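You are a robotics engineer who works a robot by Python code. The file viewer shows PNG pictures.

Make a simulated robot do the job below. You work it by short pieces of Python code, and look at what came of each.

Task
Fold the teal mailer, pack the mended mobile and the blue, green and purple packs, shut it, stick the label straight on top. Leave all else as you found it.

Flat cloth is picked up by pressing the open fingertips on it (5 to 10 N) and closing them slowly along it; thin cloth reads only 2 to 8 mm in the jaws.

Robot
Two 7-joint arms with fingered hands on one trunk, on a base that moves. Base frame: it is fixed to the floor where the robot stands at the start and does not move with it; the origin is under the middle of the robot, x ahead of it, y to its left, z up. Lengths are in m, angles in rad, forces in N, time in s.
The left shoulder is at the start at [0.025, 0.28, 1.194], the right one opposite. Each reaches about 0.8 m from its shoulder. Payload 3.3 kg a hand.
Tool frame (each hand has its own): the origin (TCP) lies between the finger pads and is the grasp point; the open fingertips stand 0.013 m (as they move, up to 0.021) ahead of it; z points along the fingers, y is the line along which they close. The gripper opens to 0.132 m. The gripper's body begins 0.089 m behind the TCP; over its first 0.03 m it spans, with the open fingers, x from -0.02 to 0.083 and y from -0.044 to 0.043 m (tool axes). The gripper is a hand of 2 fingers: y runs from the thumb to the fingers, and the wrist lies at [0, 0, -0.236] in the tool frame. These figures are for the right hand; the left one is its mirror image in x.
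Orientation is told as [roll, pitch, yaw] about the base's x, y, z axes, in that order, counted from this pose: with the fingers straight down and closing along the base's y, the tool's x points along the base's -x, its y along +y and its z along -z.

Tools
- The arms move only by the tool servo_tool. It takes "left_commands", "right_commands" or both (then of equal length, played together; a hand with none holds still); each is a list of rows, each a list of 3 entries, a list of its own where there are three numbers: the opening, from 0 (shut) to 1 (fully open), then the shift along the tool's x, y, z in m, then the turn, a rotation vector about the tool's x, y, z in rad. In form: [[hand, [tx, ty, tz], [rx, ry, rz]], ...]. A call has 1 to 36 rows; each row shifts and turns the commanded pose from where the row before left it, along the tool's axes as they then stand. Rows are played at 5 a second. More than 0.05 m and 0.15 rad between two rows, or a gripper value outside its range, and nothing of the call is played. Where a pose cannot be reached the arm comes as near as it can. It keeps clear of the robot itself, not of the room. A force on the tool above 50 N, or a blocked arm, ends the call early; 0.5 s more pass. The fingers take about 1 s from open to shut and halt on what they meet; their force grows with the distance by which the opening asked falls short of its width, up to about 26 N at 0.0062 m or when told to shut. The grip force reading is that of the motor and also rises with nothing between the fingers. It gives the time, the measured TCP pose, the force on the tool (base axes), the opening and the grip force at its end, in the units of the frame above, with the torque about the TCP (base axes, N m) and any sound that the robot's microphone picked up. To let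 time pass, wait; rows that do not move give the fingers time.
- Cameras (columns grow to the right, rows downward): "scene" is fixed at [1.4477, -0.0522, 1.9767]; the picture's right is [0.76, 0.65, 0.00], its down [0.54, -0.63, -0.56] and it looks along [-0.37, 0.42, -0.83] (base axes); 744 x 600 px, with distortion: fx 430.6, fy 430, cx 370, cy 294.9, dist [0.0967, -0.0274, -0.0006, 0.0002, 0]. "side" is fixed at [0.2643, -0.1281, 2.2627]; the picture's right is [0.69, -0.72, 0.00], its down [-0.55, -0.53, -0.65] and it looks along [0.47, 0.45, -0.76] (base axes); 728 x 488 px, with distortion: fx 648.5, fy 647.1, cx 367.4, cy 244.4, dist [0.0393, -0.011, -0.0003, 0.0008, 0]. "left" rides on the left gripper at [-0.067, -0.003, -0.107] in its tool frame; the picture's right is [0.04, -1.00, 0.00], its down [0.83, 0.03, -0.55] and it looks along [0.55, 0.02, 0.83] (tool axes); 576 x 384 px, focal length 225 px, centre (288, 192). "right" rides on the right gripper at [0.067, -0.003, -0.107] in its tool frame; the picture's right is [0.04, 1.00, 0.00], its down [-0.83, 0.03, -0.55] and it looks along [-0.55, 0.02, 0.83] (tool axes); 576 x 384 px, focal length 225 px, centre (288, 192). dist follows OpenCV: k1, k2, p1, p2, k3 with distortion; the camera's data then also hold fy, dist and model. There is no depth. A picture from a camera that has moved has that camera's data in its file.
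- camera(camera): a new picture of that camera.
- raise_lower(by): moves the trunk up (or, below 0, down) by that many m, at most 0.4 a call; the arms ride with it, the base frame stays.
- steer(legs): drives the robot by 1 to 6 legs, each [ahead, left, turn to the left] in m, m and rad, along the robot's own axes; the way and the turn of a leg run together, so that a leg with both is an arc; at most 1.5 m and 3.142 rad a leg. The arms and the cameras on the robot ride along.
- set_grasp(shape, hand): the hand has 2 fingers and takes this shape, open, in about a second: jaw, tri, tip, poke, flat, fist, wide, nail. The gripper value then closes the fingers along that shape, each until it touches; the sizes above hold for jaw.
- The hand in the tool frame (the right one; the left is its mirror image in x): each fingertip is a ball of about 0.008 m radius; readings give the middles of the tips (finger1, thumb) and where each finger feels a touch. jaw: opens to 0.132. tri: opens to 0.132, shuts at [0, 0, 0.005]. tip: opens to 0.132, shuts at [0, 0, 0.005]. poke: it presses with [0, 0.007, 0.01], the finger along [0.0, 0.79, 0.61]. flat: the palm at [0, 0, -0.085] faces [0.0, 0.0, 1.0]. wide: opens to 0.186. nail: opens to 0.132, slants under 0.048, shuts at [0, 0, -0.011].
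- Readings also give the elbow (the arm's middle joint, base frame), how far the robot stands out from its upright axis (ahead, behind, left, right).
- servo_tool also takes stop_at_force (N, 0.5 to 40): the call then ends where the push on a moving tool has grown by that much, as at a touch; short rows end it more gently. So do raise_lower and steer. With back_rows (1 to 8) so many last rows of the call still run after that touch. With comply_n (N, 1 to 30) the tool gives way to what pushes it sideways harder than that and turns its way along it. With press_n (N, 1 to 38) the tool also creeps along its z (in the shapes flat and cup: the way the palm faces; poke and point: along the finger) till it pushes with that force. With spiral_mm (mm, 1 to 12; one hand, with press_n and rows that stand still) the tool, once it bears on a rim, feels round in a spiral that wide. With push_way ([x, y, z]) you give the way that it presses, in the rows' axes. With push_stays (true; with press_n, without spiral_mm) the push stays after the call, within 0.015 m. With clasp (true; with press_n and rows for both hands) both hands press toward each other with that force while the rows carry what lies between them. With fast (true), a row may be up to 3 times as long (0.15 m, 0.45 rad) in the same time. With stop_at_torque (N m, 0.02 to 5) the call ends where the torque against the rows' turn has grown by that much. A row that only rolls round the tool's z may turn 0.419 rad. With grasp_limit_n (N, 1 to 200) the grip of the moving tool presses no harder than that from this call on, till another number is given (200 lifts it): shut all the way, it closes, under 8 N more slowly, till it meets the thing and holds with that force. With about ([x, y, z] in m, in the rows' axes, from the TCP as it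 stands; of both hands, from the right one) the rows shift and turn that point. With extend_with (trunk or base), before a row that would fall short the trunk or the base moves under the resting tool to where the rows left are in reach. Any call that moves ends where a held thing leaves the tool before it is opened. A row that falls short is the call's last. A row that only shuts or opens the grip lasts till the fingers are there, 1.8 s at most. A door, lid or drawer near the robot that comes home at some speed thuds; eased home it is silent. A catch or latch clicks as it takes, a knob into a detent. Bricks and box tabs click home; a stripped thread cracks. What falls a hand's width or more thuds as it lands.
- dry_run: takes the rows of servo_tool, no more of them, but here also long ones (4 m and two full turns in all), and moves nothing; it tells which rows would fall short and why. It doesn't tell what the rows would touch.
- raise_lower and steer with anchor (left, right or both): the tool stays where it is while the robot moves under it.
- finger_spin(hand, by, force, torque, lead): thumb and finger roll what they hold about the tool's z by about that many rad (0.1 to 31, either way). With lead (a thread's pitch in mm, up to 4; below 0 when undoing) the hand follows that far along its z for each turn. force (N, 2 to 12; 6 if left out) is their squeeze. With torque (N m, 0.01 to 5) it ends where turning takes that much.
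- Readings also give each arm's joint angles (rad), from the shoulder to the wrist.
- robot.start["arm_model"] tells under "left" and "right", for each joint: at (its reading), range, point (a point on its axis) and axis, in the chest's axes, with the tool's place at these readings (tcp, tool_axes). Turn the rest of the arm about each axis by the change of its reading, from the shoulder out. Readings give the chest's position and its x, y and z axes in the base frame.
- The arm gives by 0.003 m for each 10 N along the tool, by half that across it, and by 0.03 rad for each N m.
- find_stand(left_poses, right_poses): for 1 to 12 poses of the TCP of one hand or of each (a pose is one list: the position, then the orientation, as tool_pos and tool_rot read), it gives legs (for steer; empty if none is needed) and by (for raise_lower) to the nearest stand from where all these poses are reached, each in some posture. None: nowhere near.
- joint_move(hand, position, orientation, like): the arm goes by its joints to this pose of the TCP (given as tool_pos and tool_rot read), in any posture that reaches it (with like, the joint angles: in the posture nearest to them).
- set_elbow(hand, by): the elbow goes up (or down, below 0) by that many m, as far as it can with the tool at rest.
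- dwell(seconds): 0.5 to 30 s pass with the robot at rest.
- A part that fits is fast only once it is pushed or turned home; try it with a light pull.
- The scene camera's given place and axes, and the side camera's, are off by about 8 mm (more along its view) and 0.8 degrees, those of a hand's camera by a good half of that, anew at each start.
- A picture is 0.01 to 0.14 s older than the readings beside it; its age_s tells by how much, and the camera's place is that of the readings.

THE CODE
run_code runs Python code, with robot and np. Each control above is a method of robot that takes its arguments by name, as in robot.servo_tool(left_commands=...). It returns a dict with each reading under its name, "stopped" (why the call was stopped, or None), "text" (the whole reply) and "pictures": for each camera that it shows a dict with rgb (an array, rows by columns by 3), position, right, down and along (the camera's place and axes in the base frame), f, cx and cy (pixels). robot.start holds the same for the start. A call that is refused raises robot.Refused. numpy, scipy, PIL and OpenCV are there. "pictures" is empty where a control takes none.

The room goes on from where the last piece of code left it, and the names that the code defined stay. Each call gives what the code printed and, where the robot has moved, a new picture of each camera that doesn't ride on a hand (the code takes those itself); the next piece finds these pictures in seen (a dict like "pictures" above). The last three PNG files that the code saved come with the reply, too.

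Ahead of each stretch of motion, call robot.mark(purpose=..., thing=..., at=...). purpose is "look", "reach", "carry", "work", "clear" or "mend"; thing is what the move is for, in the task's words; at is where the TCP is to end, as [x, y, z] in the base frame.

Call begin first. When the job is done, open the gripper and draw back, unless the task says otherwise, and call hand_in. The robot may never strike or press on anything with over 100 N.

Request:
begin()

```text
The code runs in /workdir/runs/start0.
t: 0.0
left_tool_pos: [0.2955, 0.4007, 1.0406]
left_tool_rot: [0.001, 0.0, 0.0]
left_force: [0.0, 0.4, 0.3]
left_torque: [-0.03, 0.01, -0.01]
left_finger_gap: 0.1321
left_grasp_force: 0.1
left_shape: jaw
left_fingertips: [[0.0001, 0.0741, 0.0049], [0.0003, -0.0751, 0.0047]]
left_joint angles: [-0.194, 2.349, 0.332, 2.173, -1.098, 0.611, -2.164]
left_elbow: [0.1001, 0.4802, 1.3926]
right_tool_pos: [0.282, 0.0354, 1.0126]
right_tool_rot: [-0.001, 0.0, 0.0]
right_force: [-0.7, 0.2, -1.0]
right_torque: [-0.03, 0.03, 0.04]
right_finger_gap: 0.1319
right_grasp_force: 0.1
right_shape: jaw
right_fingertips: [[0.0003, 0.0741, 0.0054], [0.0004, -0.0742, 0.0048]]
right_joint angles: [2.077, -0.271, -1.555, 1.545, -1.461, 0.463, 1.845]
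right_elbow: [0.2677, -0.1755, 1.3217]
trunk travel left (down, up): [-0.475, 0.286]
robot x, y, heading: [-0.0012, 0.0, -0.001]
stands out: [0.387, 0.28, 0.56, 0.342]
chest position: [0.0097, 0.0025, 1.1943]
chest axes: [[0.9996, -0.0001, -0.0287], [0.0, 1.0, -0.0022], [0.0287, 0.0022, 0.9996]]
at 0 s; pictures: scene, side
```

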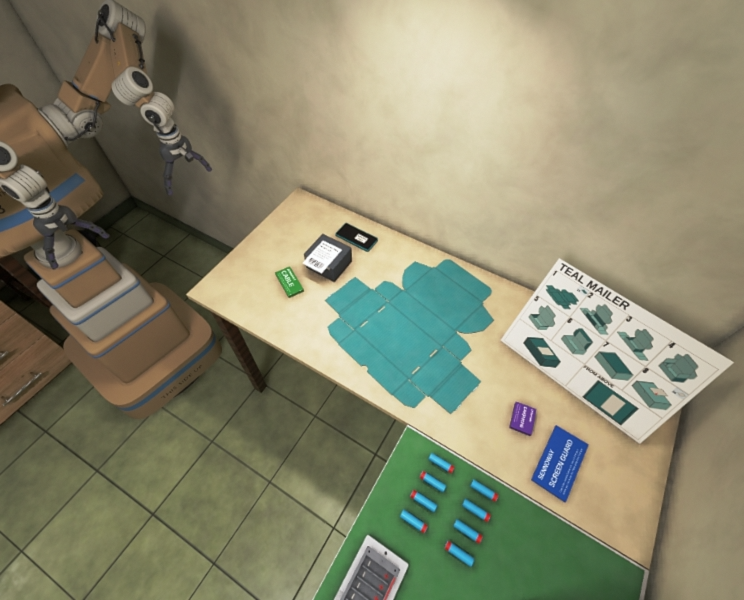

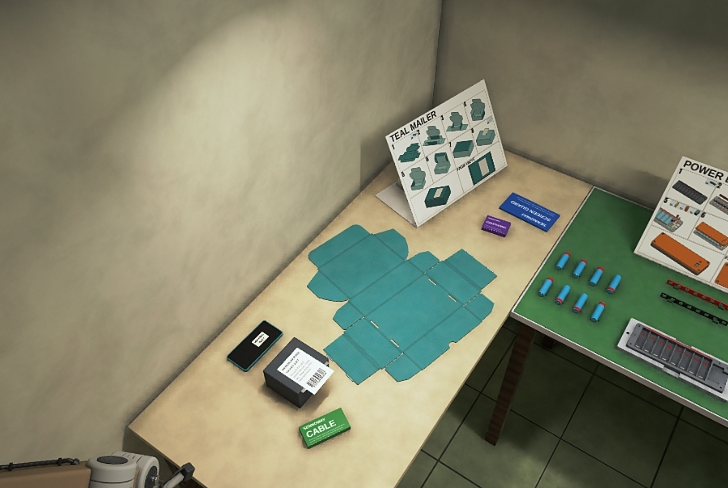

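```python
import cv2, os, json
from PIL import Image
print(os.getcwd(), os.listdir('.'))
print(robot.start.keys())
for k,v in robot.start.items():
    if k not in('pictures','text'): print(k, v)
for k,v in robot.start['pictures'].items():
    print(k,{a:b for a,b in v.items() if a!='rgb'})
def crop(p,box,s,name):
    im=Image.fromarray(p['rgb'] if isinstance(p,dict) else p).crop(box)
    im=im.resize((int(im.width*s),int(im.height*s)),Image.LANCZOS); im.save(name); return im
S=robot.start['pictures']
crop(S['scene'],(490,245,744,455),5,'a.png')
crop(S['scene'],(260,210,520,430),5,'b.png')
crop(S['side'],(210,200,520,460),4.5,'c.png')
```

```text
/workdir/runs/start0 ['now.json', '.link', '.new', '.mark', '.shown', 'printed.txt', 'pics']
dict_keys(['stopped', 'text', 't', 'left_tool_pos', 'left_tool_rot', 'left_force', 'left_torque', 'left_finger_gap', 'left_grasp_force', 'left_shape', 'left_fingertips', 'left_joint angles', 'left_elbow', 'right_tool_pos', 'right_tool_rot', 'right_force', 'right_torque', 'right_finger_gap', 'right_grasp_force', 'right_shape', 'right_fingertips', 'right_joint angles', 'right_elbow', 'trunk travel left (down, up)', 'robot x, y, heading', 'stands out', 'chest position', 'chest axes', 'pictures', 'arm_model'])
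stopped None
t 0.0
left_tool_pos [0.2955, 0.4007, 1.0406]
left_tool_rot [0.001, 0.0, 0.0]
left_force [0.0, 0.4, 0.3]
left_torque [-0.03, 0.01, -0.01]
left_finger_gap 0.1321
left_grasp_force 0.1
left_shape jaw
left_fingertips [[0.0001, 0.0741, 0.0049], [0.0003, -0.0751, 0.0047]]
left_joint angles [-0.194, 2.349, 0.332, 2.173, -1.098, 0.611, -2.164]
left_elbow [0.1001, 0.4802, 1.3926]
right_tool_pos [0.282, 0.0354, 1.0126]
right_tool_rot [-0.001, 0.0, 0.0]
right_force [-0.7, 0.2, -1.0]
right_torque [-0.03, 0.03, 0.04]
right_finger_gap 0.1319
right_grasp_force 0.1
right_shape jaw
right_fingertips [[0.0003, 0.0741, 0.0054], [0.0004, -0.0742, 0.0048]]
right_joint angles [2.077, -0.271, -1.555, 1.545, -1.461, 0.463, 1.845]
right_elbow [0.2677, -0.1755, 1.3217]
trunk travel left (down, up) [-0.475, 0.286]
robot x, y, heading [-0.0012, 0.0, -0.001]
stands out [0.387, 0.28, 0.56, 0.342]
chest position [0.0097, 0.0025, 1.1943]
chest axes [[0.9996, -0.0001, -0.0287], [0.0, 1.0, -0.0022], [0.0287, 0.0022, 0.9996]]
arm_model {'left': {'at': [-0.1946, 2.34956, 0.33161, 2.17311, -1.09799, 0.61121, -2.16368], 'range': [[-1.15192, 2.96706], [-0.40143, 2.56563], [-2.56563, 2.56563], [0.03491, 2.51327], [-1.46608, 1.46608], [-2.00713, 2.00713], [-3.00197, 3.00197]], 'point': [[0.0165, 0.2116, 0.0013], [0.0164, 0.2776, 0.0015], [0.0281, 0.3397, 0.0619], [0.0829, 0.478, 0.204], [0.2453, 0.3739, 0.151], [0.2807, 0.3968, 0.0942], [0.2824, 0.397, 0.0392]], 'axis': [[0.0001, -1.0, -0.0022], [0.9817, 0.0005, -0.1904], [-0.1337, -0.7103, -0.691], [0.1914, 0.6657, -0.7213], [-0.6611, -0.4557, -0.596], [-0.5587, 0.8292, -0.0143], [-0.0307, -0.0035, 0.9995]], 'slides': [False, False, False, False, False, False, False], 'tcp': [0.288, 0.3976, -0.142], 'tool_axes': [[-0.9995, -0.0002, -0.0307], [-0.0003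, 1.0, 0.0035], [0.0307, 0.0035, -0.9995]]}, 'right': {'at': [2.07764, -0.26983, -1.55474, 1.54444, -1.46136, 0.46304, 1.84411], 'range': [[-1.15192, 2.96706], [-0.40143, 2.56563], [-2.56563, 2.56563], [0.03491, 2.51327], [-1.46608, 1.46608], [-2.00713, 2.00713], [-3.00197, 3.00197]], 'point': [[0.0165, -0.2167, 0.0004], [0.0165, -0.2828, 0.0003], [0.09, -0.2596, 0.0414], [0.2547, -0.1782, 0.1342], [0.2354, 0.0208, 0.1275], [0.2678, 0.0296, 0.0651], [0.2695, 0.0297, 0.0101]], 'axis': [[0.0001, -1.0, -0.0022], [0.4879, 0.0019, -0.8729], [0.8413, 0.2656, 0.4709], [-0.4841, -0.0174, 0.8748], [0.8473, 0.2402, 0.4737], [-0.27, 0.9629, -0.0053], [0.0307, 0.0031, -0.9995]], 'slides': [False, False, False, False, False, False, False], 'tcp': [0.275, 0.0303, -0.1711], 'tool_axes': [[-0.9995, -0.0001, -0.0307], [-0.0002, 1.0, 0.0031], [0.0307, 0.0031, -0.9995]]}}
scene {'position': array([ 1.4477, -0.0522,  1.9767]), 'right': array([0.7558, 0.6548, 0.    ]), 'down': array([ 0.5417, -0.6252, -0.5618]), 'along': array([-0.3679,  0.4246, -0.8272]), 'f': 430.6, 'cx': 370.0, 'cy': 294.9, 'fy': 430.0, 'dist': array([ 0.0967, -0.0274, -0.0006,  0.0002,  0.    ]), 'model': 'radial', 'age_s': 0.051}
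right {'position': array([0.2154, 0.0313, 1.1197]), 'right': array([-4.030e-02,  9.992e-01, -6.000e-04]), 'down': array([0.8332, 0.034 , 0.5519]), 'along': array([ 0.5515,  0.0217, -0.8339]), 'f': 224.9, 'cx': 288.0, 'cy': 192.0, 'age_s': 0.023}
left {'position': array([0.3632, 0.3981, 1.1493]), 'right': array([-3.900e-02, -9.993e-01,  8.000e-04]), 'down': array([-0.8327,  0.033 ,  0.5527]), 'along': array([-0.5522,  0.0209, -0.8334]), 'f': 224.9, 'cx': 288.0, 'cy': 192.0, 'age_s': 0.031}
side {'position': array([ 0.2643, -0.1281,  2.2627]), 'right': array([ 0.6924, -0.7215,  0.    ]), 'down': array([-0.5473, -0.5251, -0.6517]), 'along': array([ 0.4702,  0.4512, -0.7585]), 'f': 648.5, 'cx': 367.4, 'cy': 244.4, 'fy': 647.1, 'dist': array([ 0.0393, -0.011 , -0.0003,  0.0008,  0.    ]), 'model': 'radial', 'age_s': 0.029}
at 0 s; pictures: a.png, b.png, c.png
```

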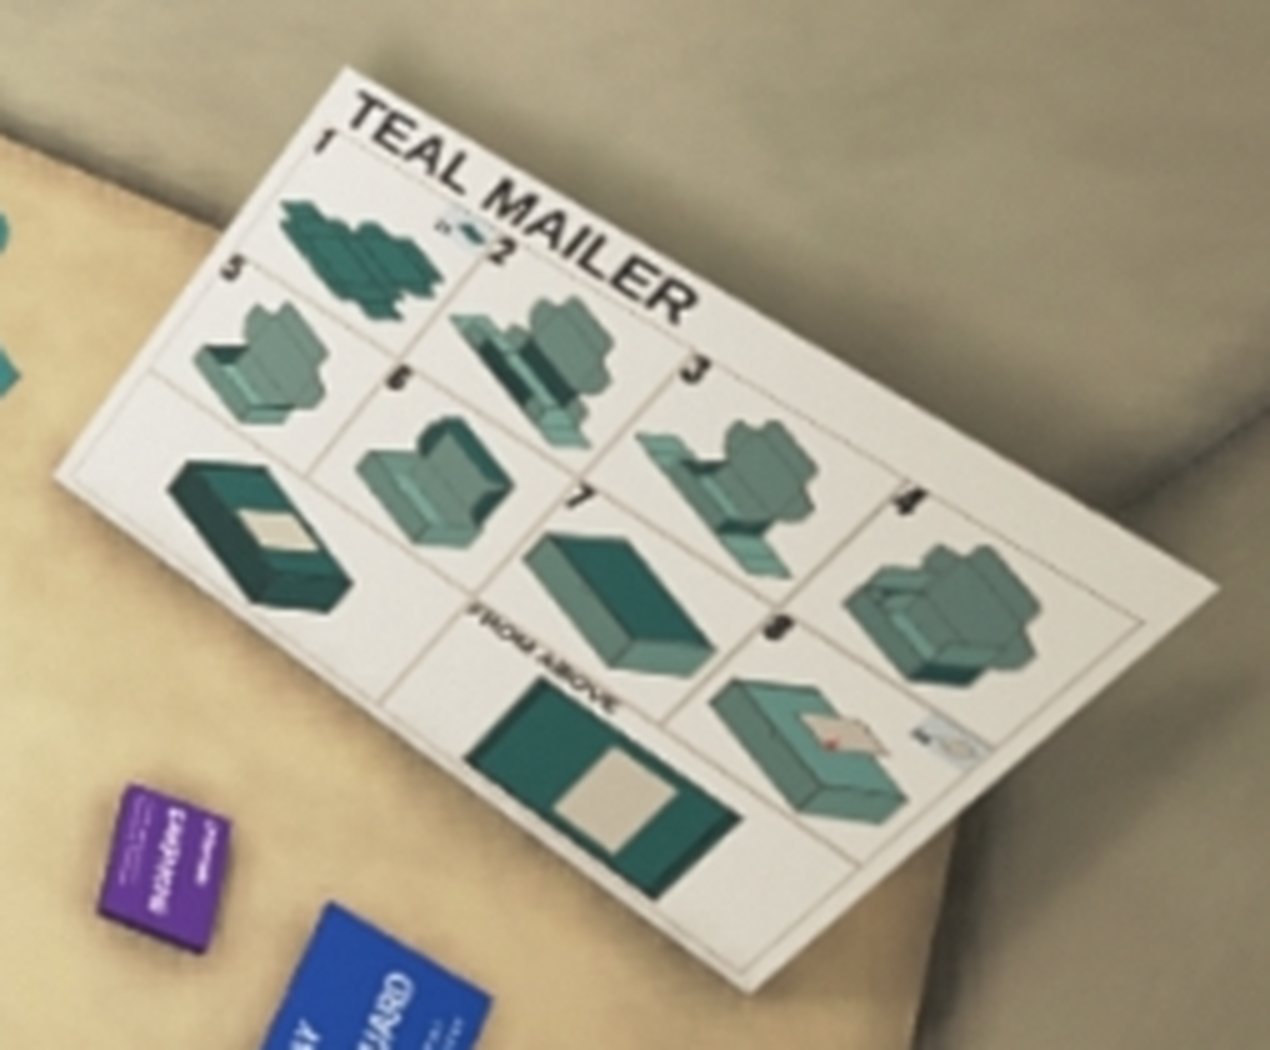

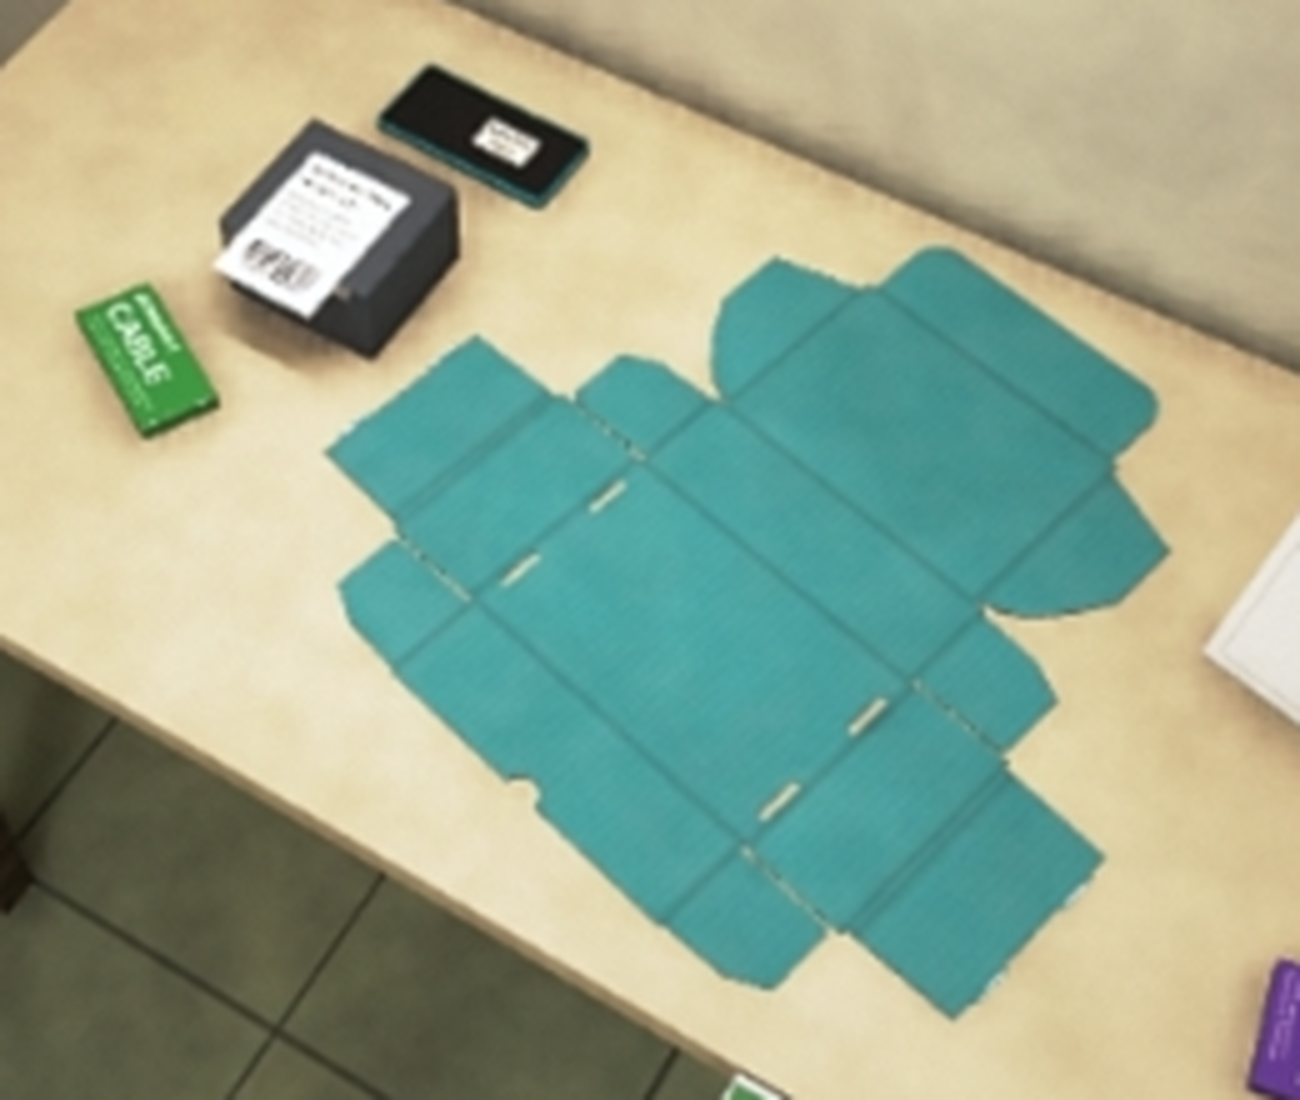

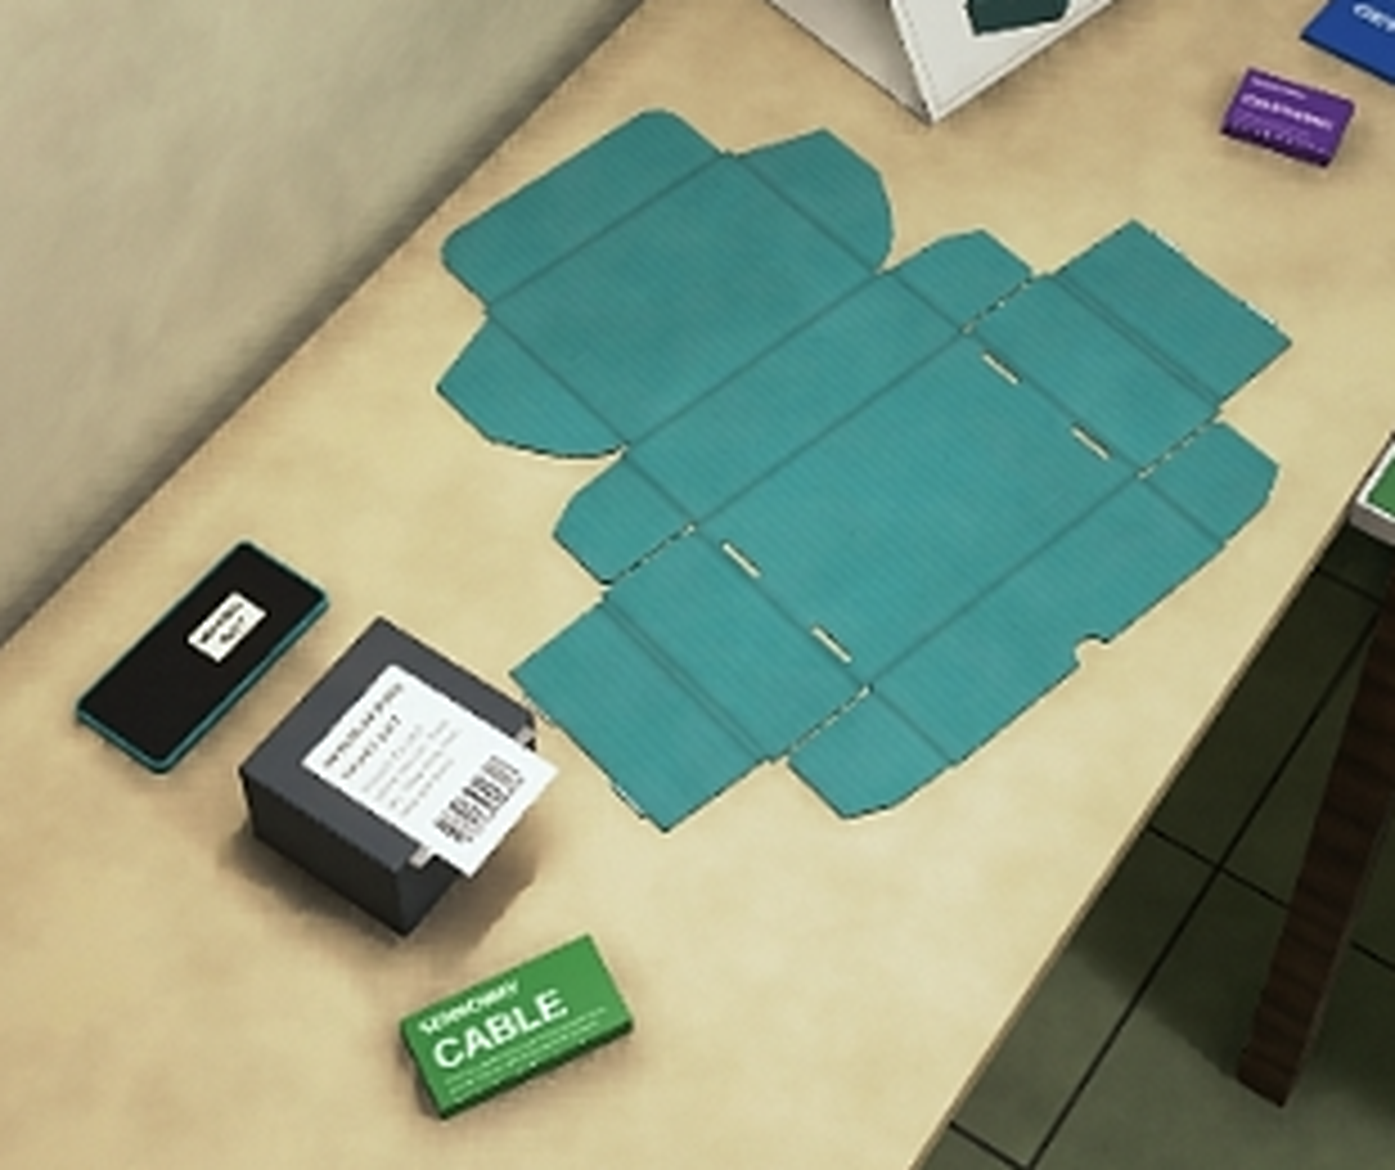

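```python
from scipy.spatial.transform import Rotation as Rot
from scipy.optimize import least_squares
np.set_printoptions(precision=4,suppress=True,linewidth=160)
def Kof(p): return np.array([[p['f'],0,p['cx']],[0,p.get('fy',p['f']),p['cy']],[0,0,1.]])
def Dof(p): return np.array(p.get('dist',np.zeros(5)),float)
def Rof(p): return np.array([p['right'],p['down'],p['along']],float)
def proj(p,X):
    X=np.atleast_2d(np.array(X,float)); c=(X-p['position'])@Rof(p).T
    x=c[:,0]/c[:,2]; y=c[:,1]/c[:,2]; k1,k2,p1,p2,k3=Dof(p); r2=x*x+y*y
    d=1+k1*r2+k2*r2*r2+k3*r2**3
    xd=x*d+2*p1*x*y+p2*(r2+2*x*x); yd=y*d+p1*(r2+2*y*y)+2*p2*x*y
    K=Kof(p); return np.stack([K[0,0]*xd+K[0,2],K[1,1]*yd+K[1,2]],1)
def ray(p,uv):
    n=cv2.undistortPointsIter(np.array(uv,float).reshape(-1,1,2),Kof(p),Dof(p),None,None,(3,50,1e-9)).reshape(-1,2)
    d=np.c_[n,np.ones(len(n))]@np.linalg.inv(Rof(p)).T
    return d/np.linalg.norm(d,axis=1,keepdims=True)
def onz(p,uv,z):
    d=ray(p,uv); t=(z-p['position'][2])/d[:,2]; return p['position']+d*t[:,None]
def tri(obs):
    A=np.zeros((3,3)); b=np.zeros(3)
    for p,uv in obs:
        d=ray(p,[uv])[0]; M=np.eye(3)-np.outer(d,d); A+=M; b+=M@p['position']
    X=np.linalg.solve(A,b)
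    e=[np.linalg.norm(np.cross(X-p['position'],ray(p,[uv])[0])) for p,uv in obs]
    return X,np.array(e)
def avg(cam,n=8):
    L=[robot.camera(camera=cam)['pictures'][cam] for _ in range(n)]
    q=dict(L[-1]); q['rgb']=np.mean([l['rgb'].astype(float) for l in L],0).round().astype(np.uint8); return q
def topview(p,x0,x1,y0,y1,z,res=0.001):
    xs=np.arange(x0,x1,res); ys=np.arange(y1,y0,-res); X,Y=np.meshgrid(xs,ys)
    uv=proj(p,np.c_[X.ravel(),Y.ravel(),np.full(X.size,z)]).astype(np.float32)
    return cv2.remap(p['rgb'],uv[:,0].reshape(X.shape),uv[:,1].reshape(X.shape),cv2.INTER_CUBIC)
sc0=avg('scene',4); sd0=avg('side',4)
b2=lambda u,v:((u+.5)/5-.5+260,(v+.5)/5-.5+210)
c2=lambda u,v:((u+.5)/4.5-.5+210,(v+.5)/4.5-.5+200)
pairs={'Lin_far':((476,336),(510,672)),'Lin_near':((326,452),(667,831)),'Rin_far':((1105,857),(1135,220)),'Rin_near':((954,1020),(1293,343)),
'Lwing':((776,257),(436,388)),'Rwing':((1170,550),(824,129)),'bBL':((645,459),(695,526)),'bFL':((473,601),(870,688)),'bBR':((914,682),(965,331)),'bFR':((745,848),(1139,476)),
'lab1':((215,264),(470,877)),'lab2':((311,316),(559,770)),'prn':((315,120),(240,768))}
for k,(a,b) in pairs.items():
    print(k,*tri([(sc0,b2(*a)),(sd0,c2(*b))]))
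```

```text
Lin_far [0.8331 0.5786 0.7935] [0.0008 0.0008]
Lin_near [0.8228 0.4416 0.7941] [0.0004 0.0004]
Rin_far [1.3614 0.5366 0.7892] [0.0019 0.0019]
Rin_near [1.3506 0.4001 0.7879] [0.0018 0.0018]
Lwing [0.9454 0.7661 0.7915] [0.0015 0.0015]
Rwing [1.2794 0.7402 0.7893] [0.0022 0.0022]
bBL [0.9835 0.5759 0.7901] [0.0013 0.0013]
bFL [0.9708 0.4218 0.7929] [0.0005 0.0005]
bBR [1.2124 0.5569 0.7894] [0.0021 0.0021]
bFR [1.2007 0.4051 0.7876] [0.0008 0.0008]
lab1 [0.704  0.469  0.8681] [0.0006 0.0006]
lab2 [0.7807 0.4805 0.8675] [0.0001 0.0001]
prn [0.6629 0.6053 0.8657] [0.001 0.001]
at 0 s; pictures: none, as the robot has not moved
```

```python
def grid(im,x0,x1,y0,y1,res,step=0.05):
    im=im.copy()
    for x in np.arange(np.ceil(x0/step)*step,x1,step):
        u=int(round((x-x0)/res)); cv2.line(im,(u,0),(u,12),(255,0,0),1); cv2.putText(im,'%.2f'%x,(u-14,24),0,0.4,(255,0,0),1)
        for y in np.arange(np.ceil(y0/step)*step,y1,step):
            v=int(round((y1-y)/res)); cv2.drawMarker(im,(u,v),(255,0,0),cv2.MARKER_CROSS,5,1)
    for y in np.arange(np.ceil(y0/step)*step,y1,step):
        v=int(round((y1-y)/res)); cv2.putText(im,'%.2f'%y,(0,v+4),0,0.4,(255,0,0),1)
    return im
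def tv(p,box,z,res,name,step=0.05):
    im=grid(topview(p,*box,z,res),*box,res,step); Image.fromarray(im).save(name); return im
tv(sc0,(0.4,1.95,0.1,0.95),0.79,0.001,'a.png')
tv(sd0,(0.4,1.95,0.1,0.95),0.79,0.001,'b.png')
crop(sd0,(370,70,570,240),6,'c.png')
```

```text
at 0 s; pictures: a.png, b.png, c.png
```

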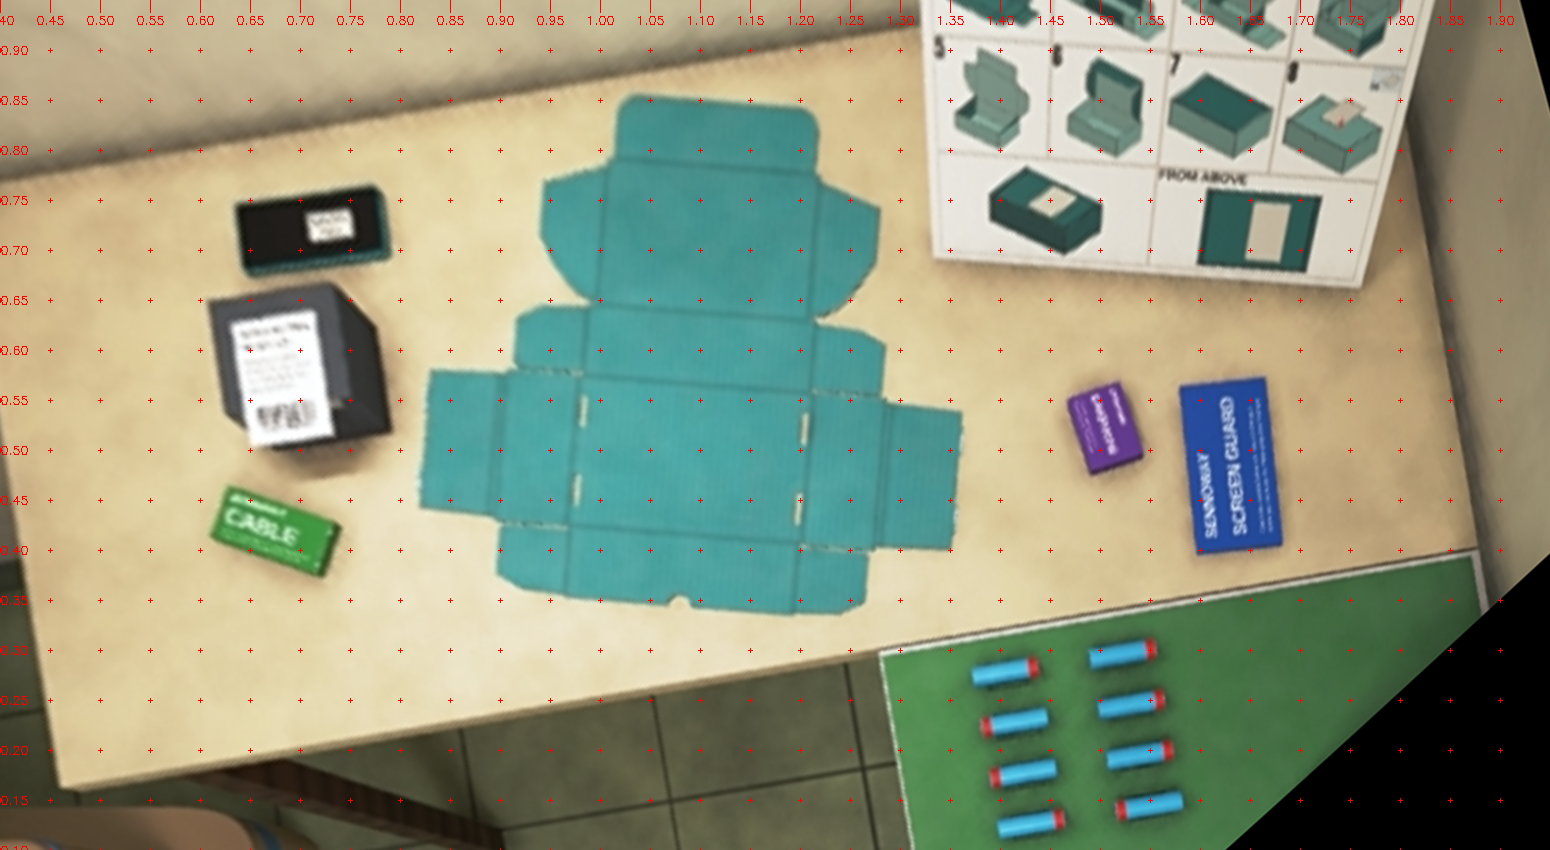

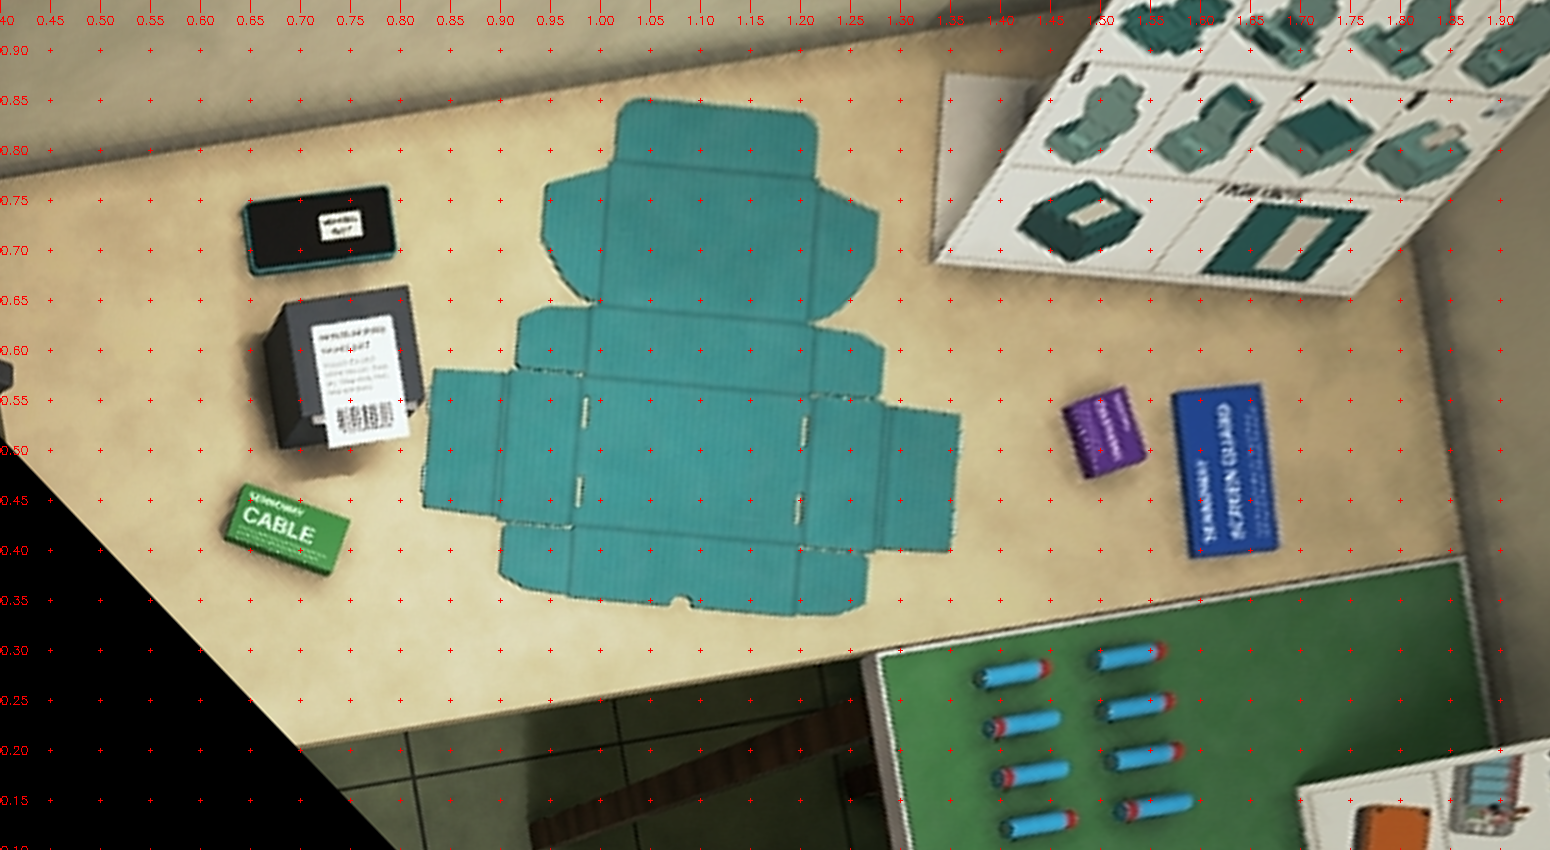

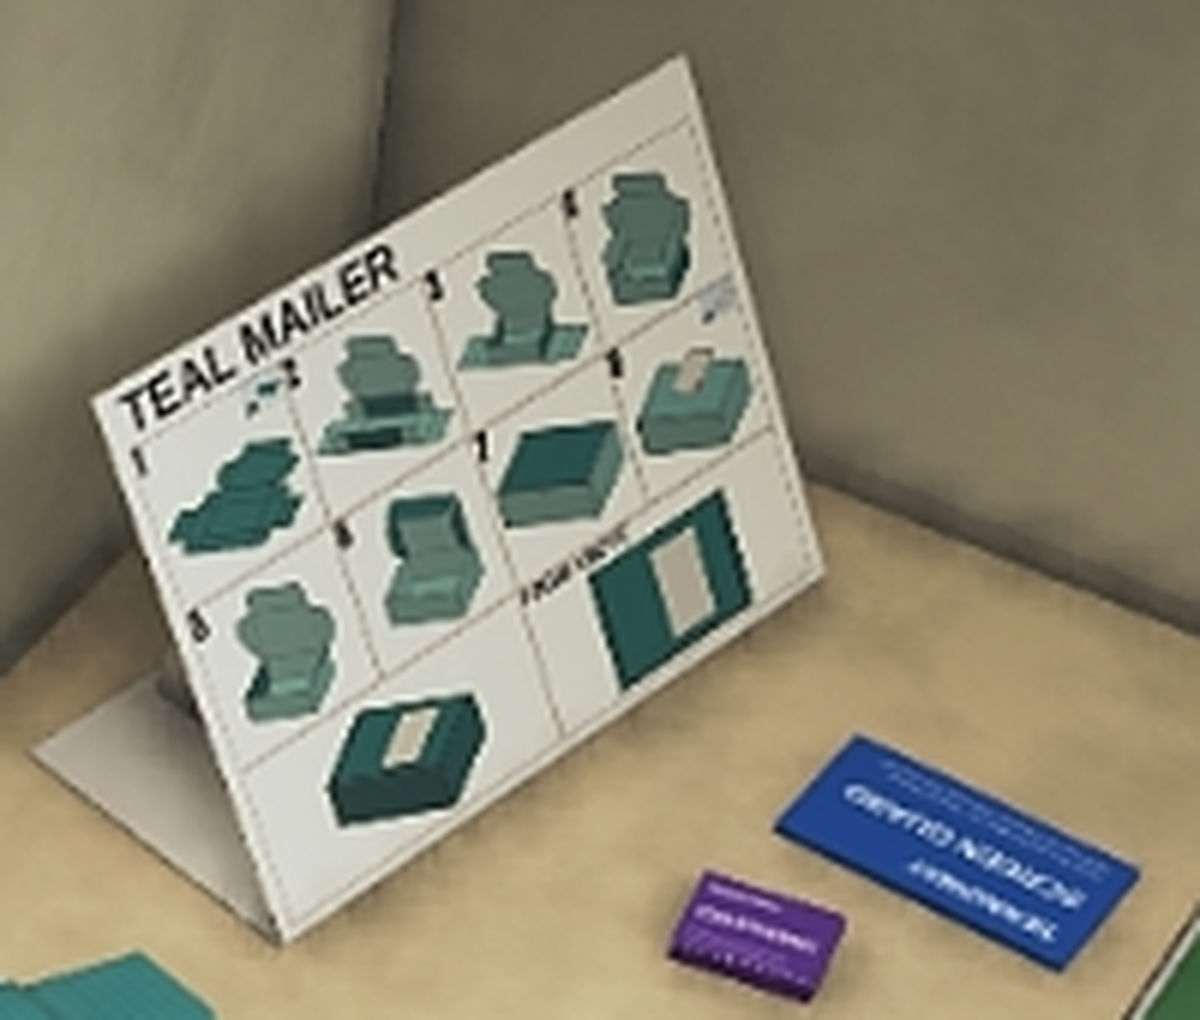

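```python
sc0=avg('scene',10); sd0=avg('side',10)
a2=lambda u,v:((u+.5)/5-.5+490,(v+.5)/5-.5+245)
src=np.float32([a2(346,66),a2(1221,587),a2(749,994),a2(53,476)])
H=cv2.getPerspectiveTransform(src,np.float32([[0,0],[1500,0],[1500,1060],[0,1060]]))
Image.fromarray(cv2.warpPerspective(sc0['rgb'],H,(1500,1060),flags=cv2.INTER_LANCZOS4)).save('a.png')
def frame_view(p,O,ang,box,z,res):
    x0,x1,y0,y1=box
    xs=np.arange(x0,x1,res); ys=np.arange(y1,y0,-res); X,Y=np.meshgrid(xs,ys)
    c,s=np.cos(ang),np.sin(ang)
    P=np.c_[O[0]+c*X.ravel()-s*Y.ravel(),O[1]+s*X.ravel()+c*Y.ravel(),np.full(X.size,z)]
    uv=proj(p,P).astype(np.float32)
    return cv2.remap(p['rgb'],uv[:,0].reshape(X.shape),uv[:,1].reshape(X.shape),cv2.INTER_CUBIC)
O=np.array([1.092,0.490]); ang=np.radians(-4.5)
bx=(-0.3,0.3,-0.17,0.39)
for p,n in((sc0,'b.png'),(sd0,'c.png')):
    Image.fromarray(grid(frame_view(p,O,ang,bx,0.79,0.0005),*bx,0.0005)).save(n)
```

```text
at 0 s; pictures: a.png, b.png, c.png
```

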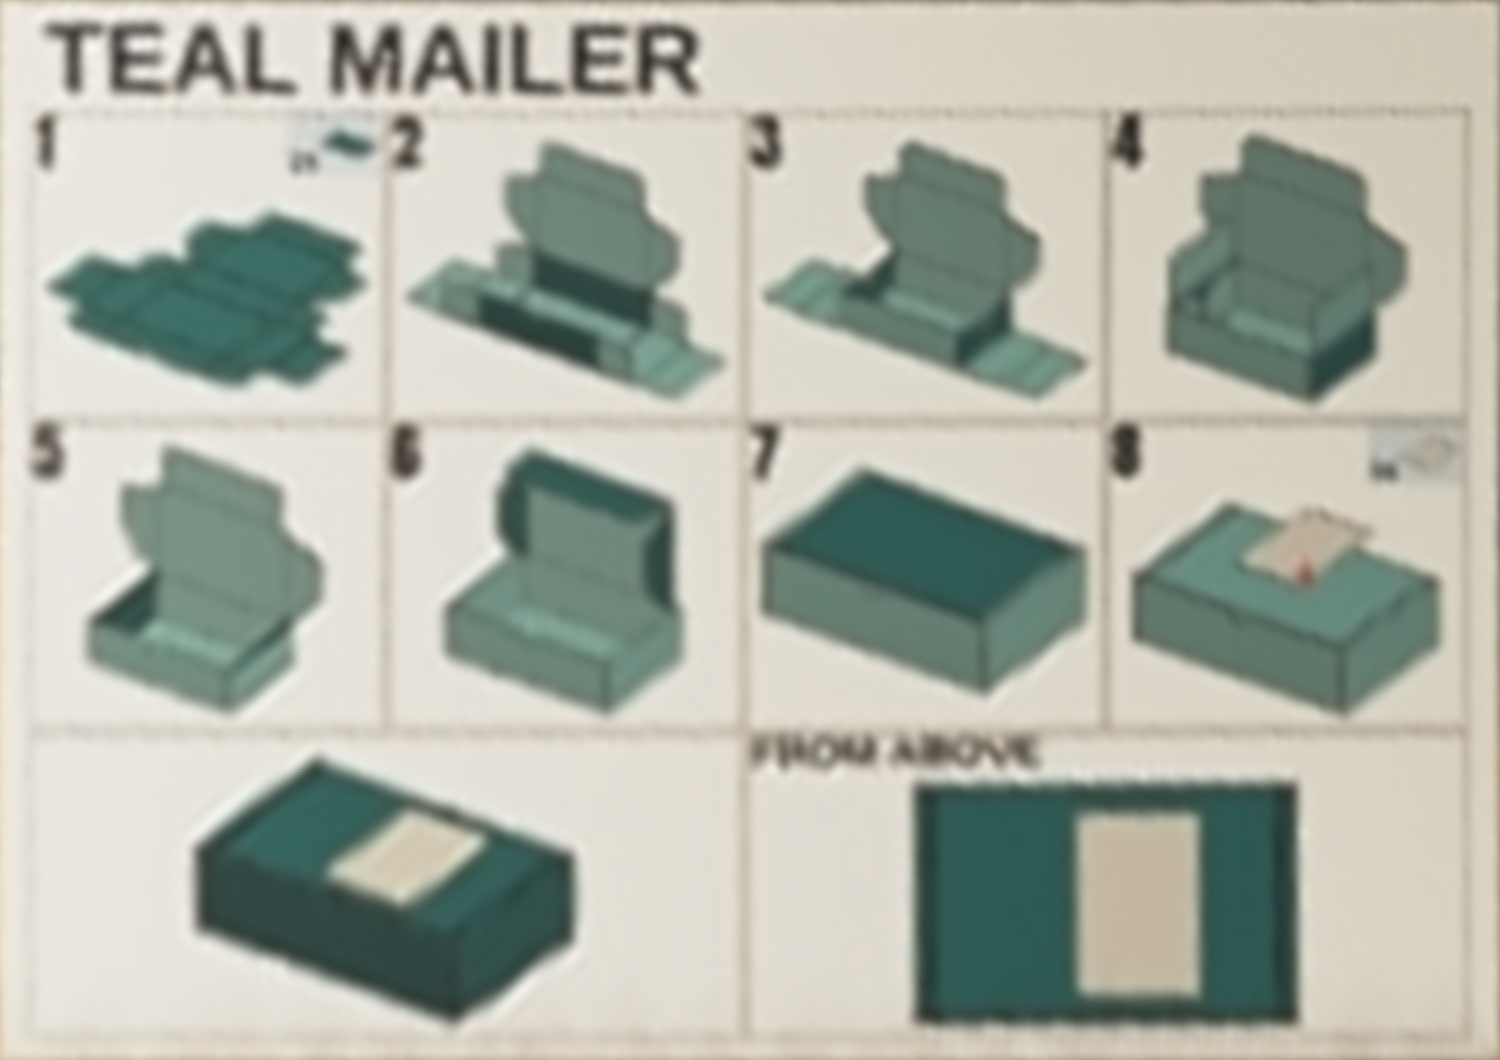

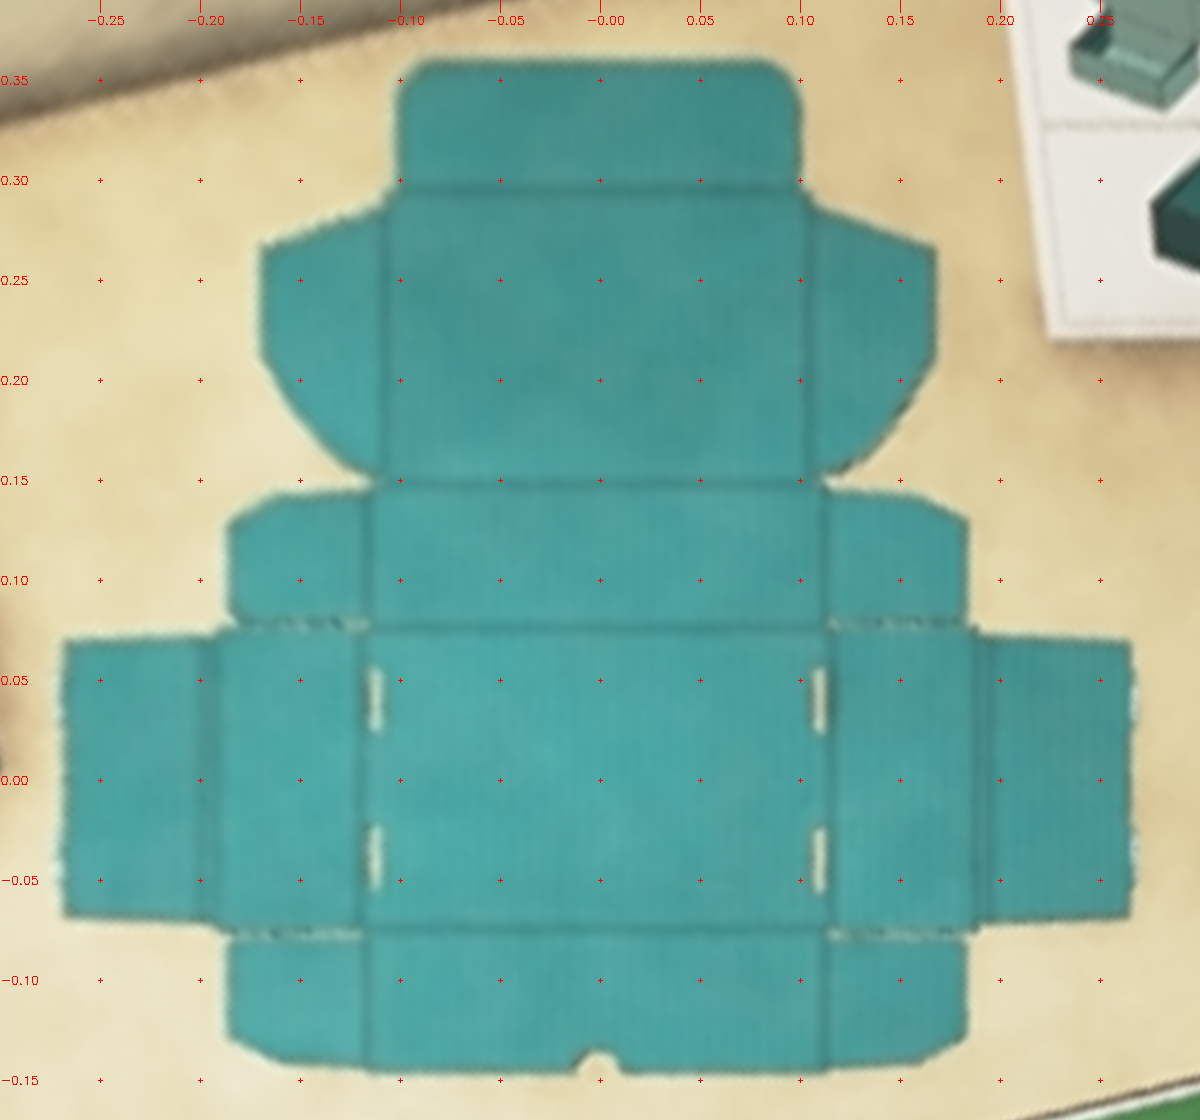

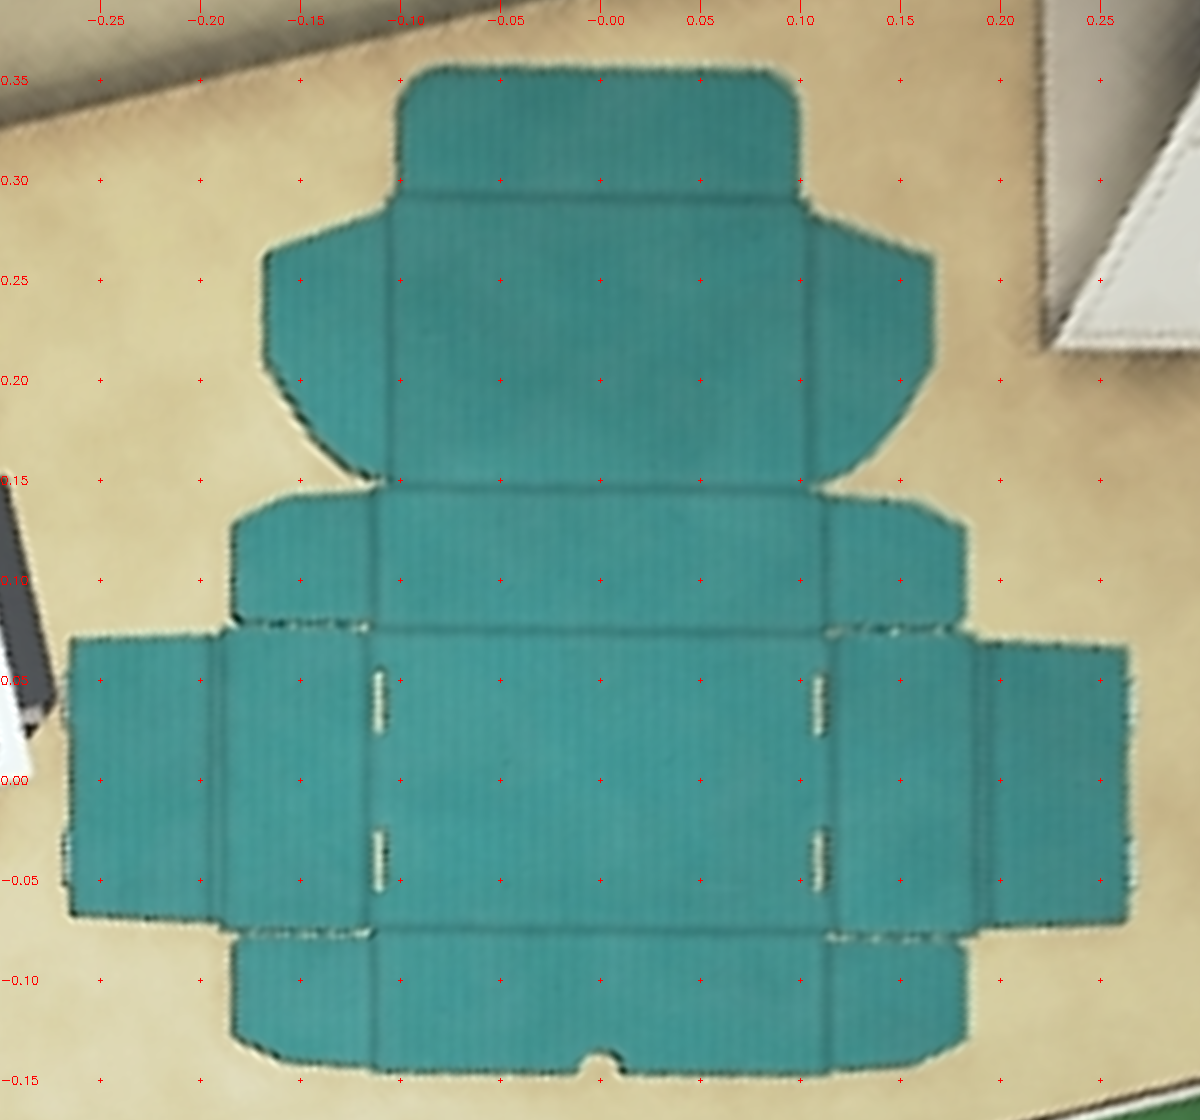

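```python
crop(sc0,(0,0,240,430),2.8,'a.png')
l=avg('left',3); r=avg('right',3)
Image.fromarray(np.vstack([l['rgb'],r['rgb']])).resize((1152,1536),Image.LANCZOS).save('b.png')
im1=crop(sc0,(105,60,225,205),6,'c.png'); im2=crop(sc0,(0,135,120,280),6,'c.png')
Image.fromarray(np.hstack([np.array(im1),np.array(im2)])).save('c.png')
print([m for m in dir(robot) if not m.startswith('_')])
```

```text
['Refused', 'start']
at 0 s; pictures: a.png, b.png, c.png
```

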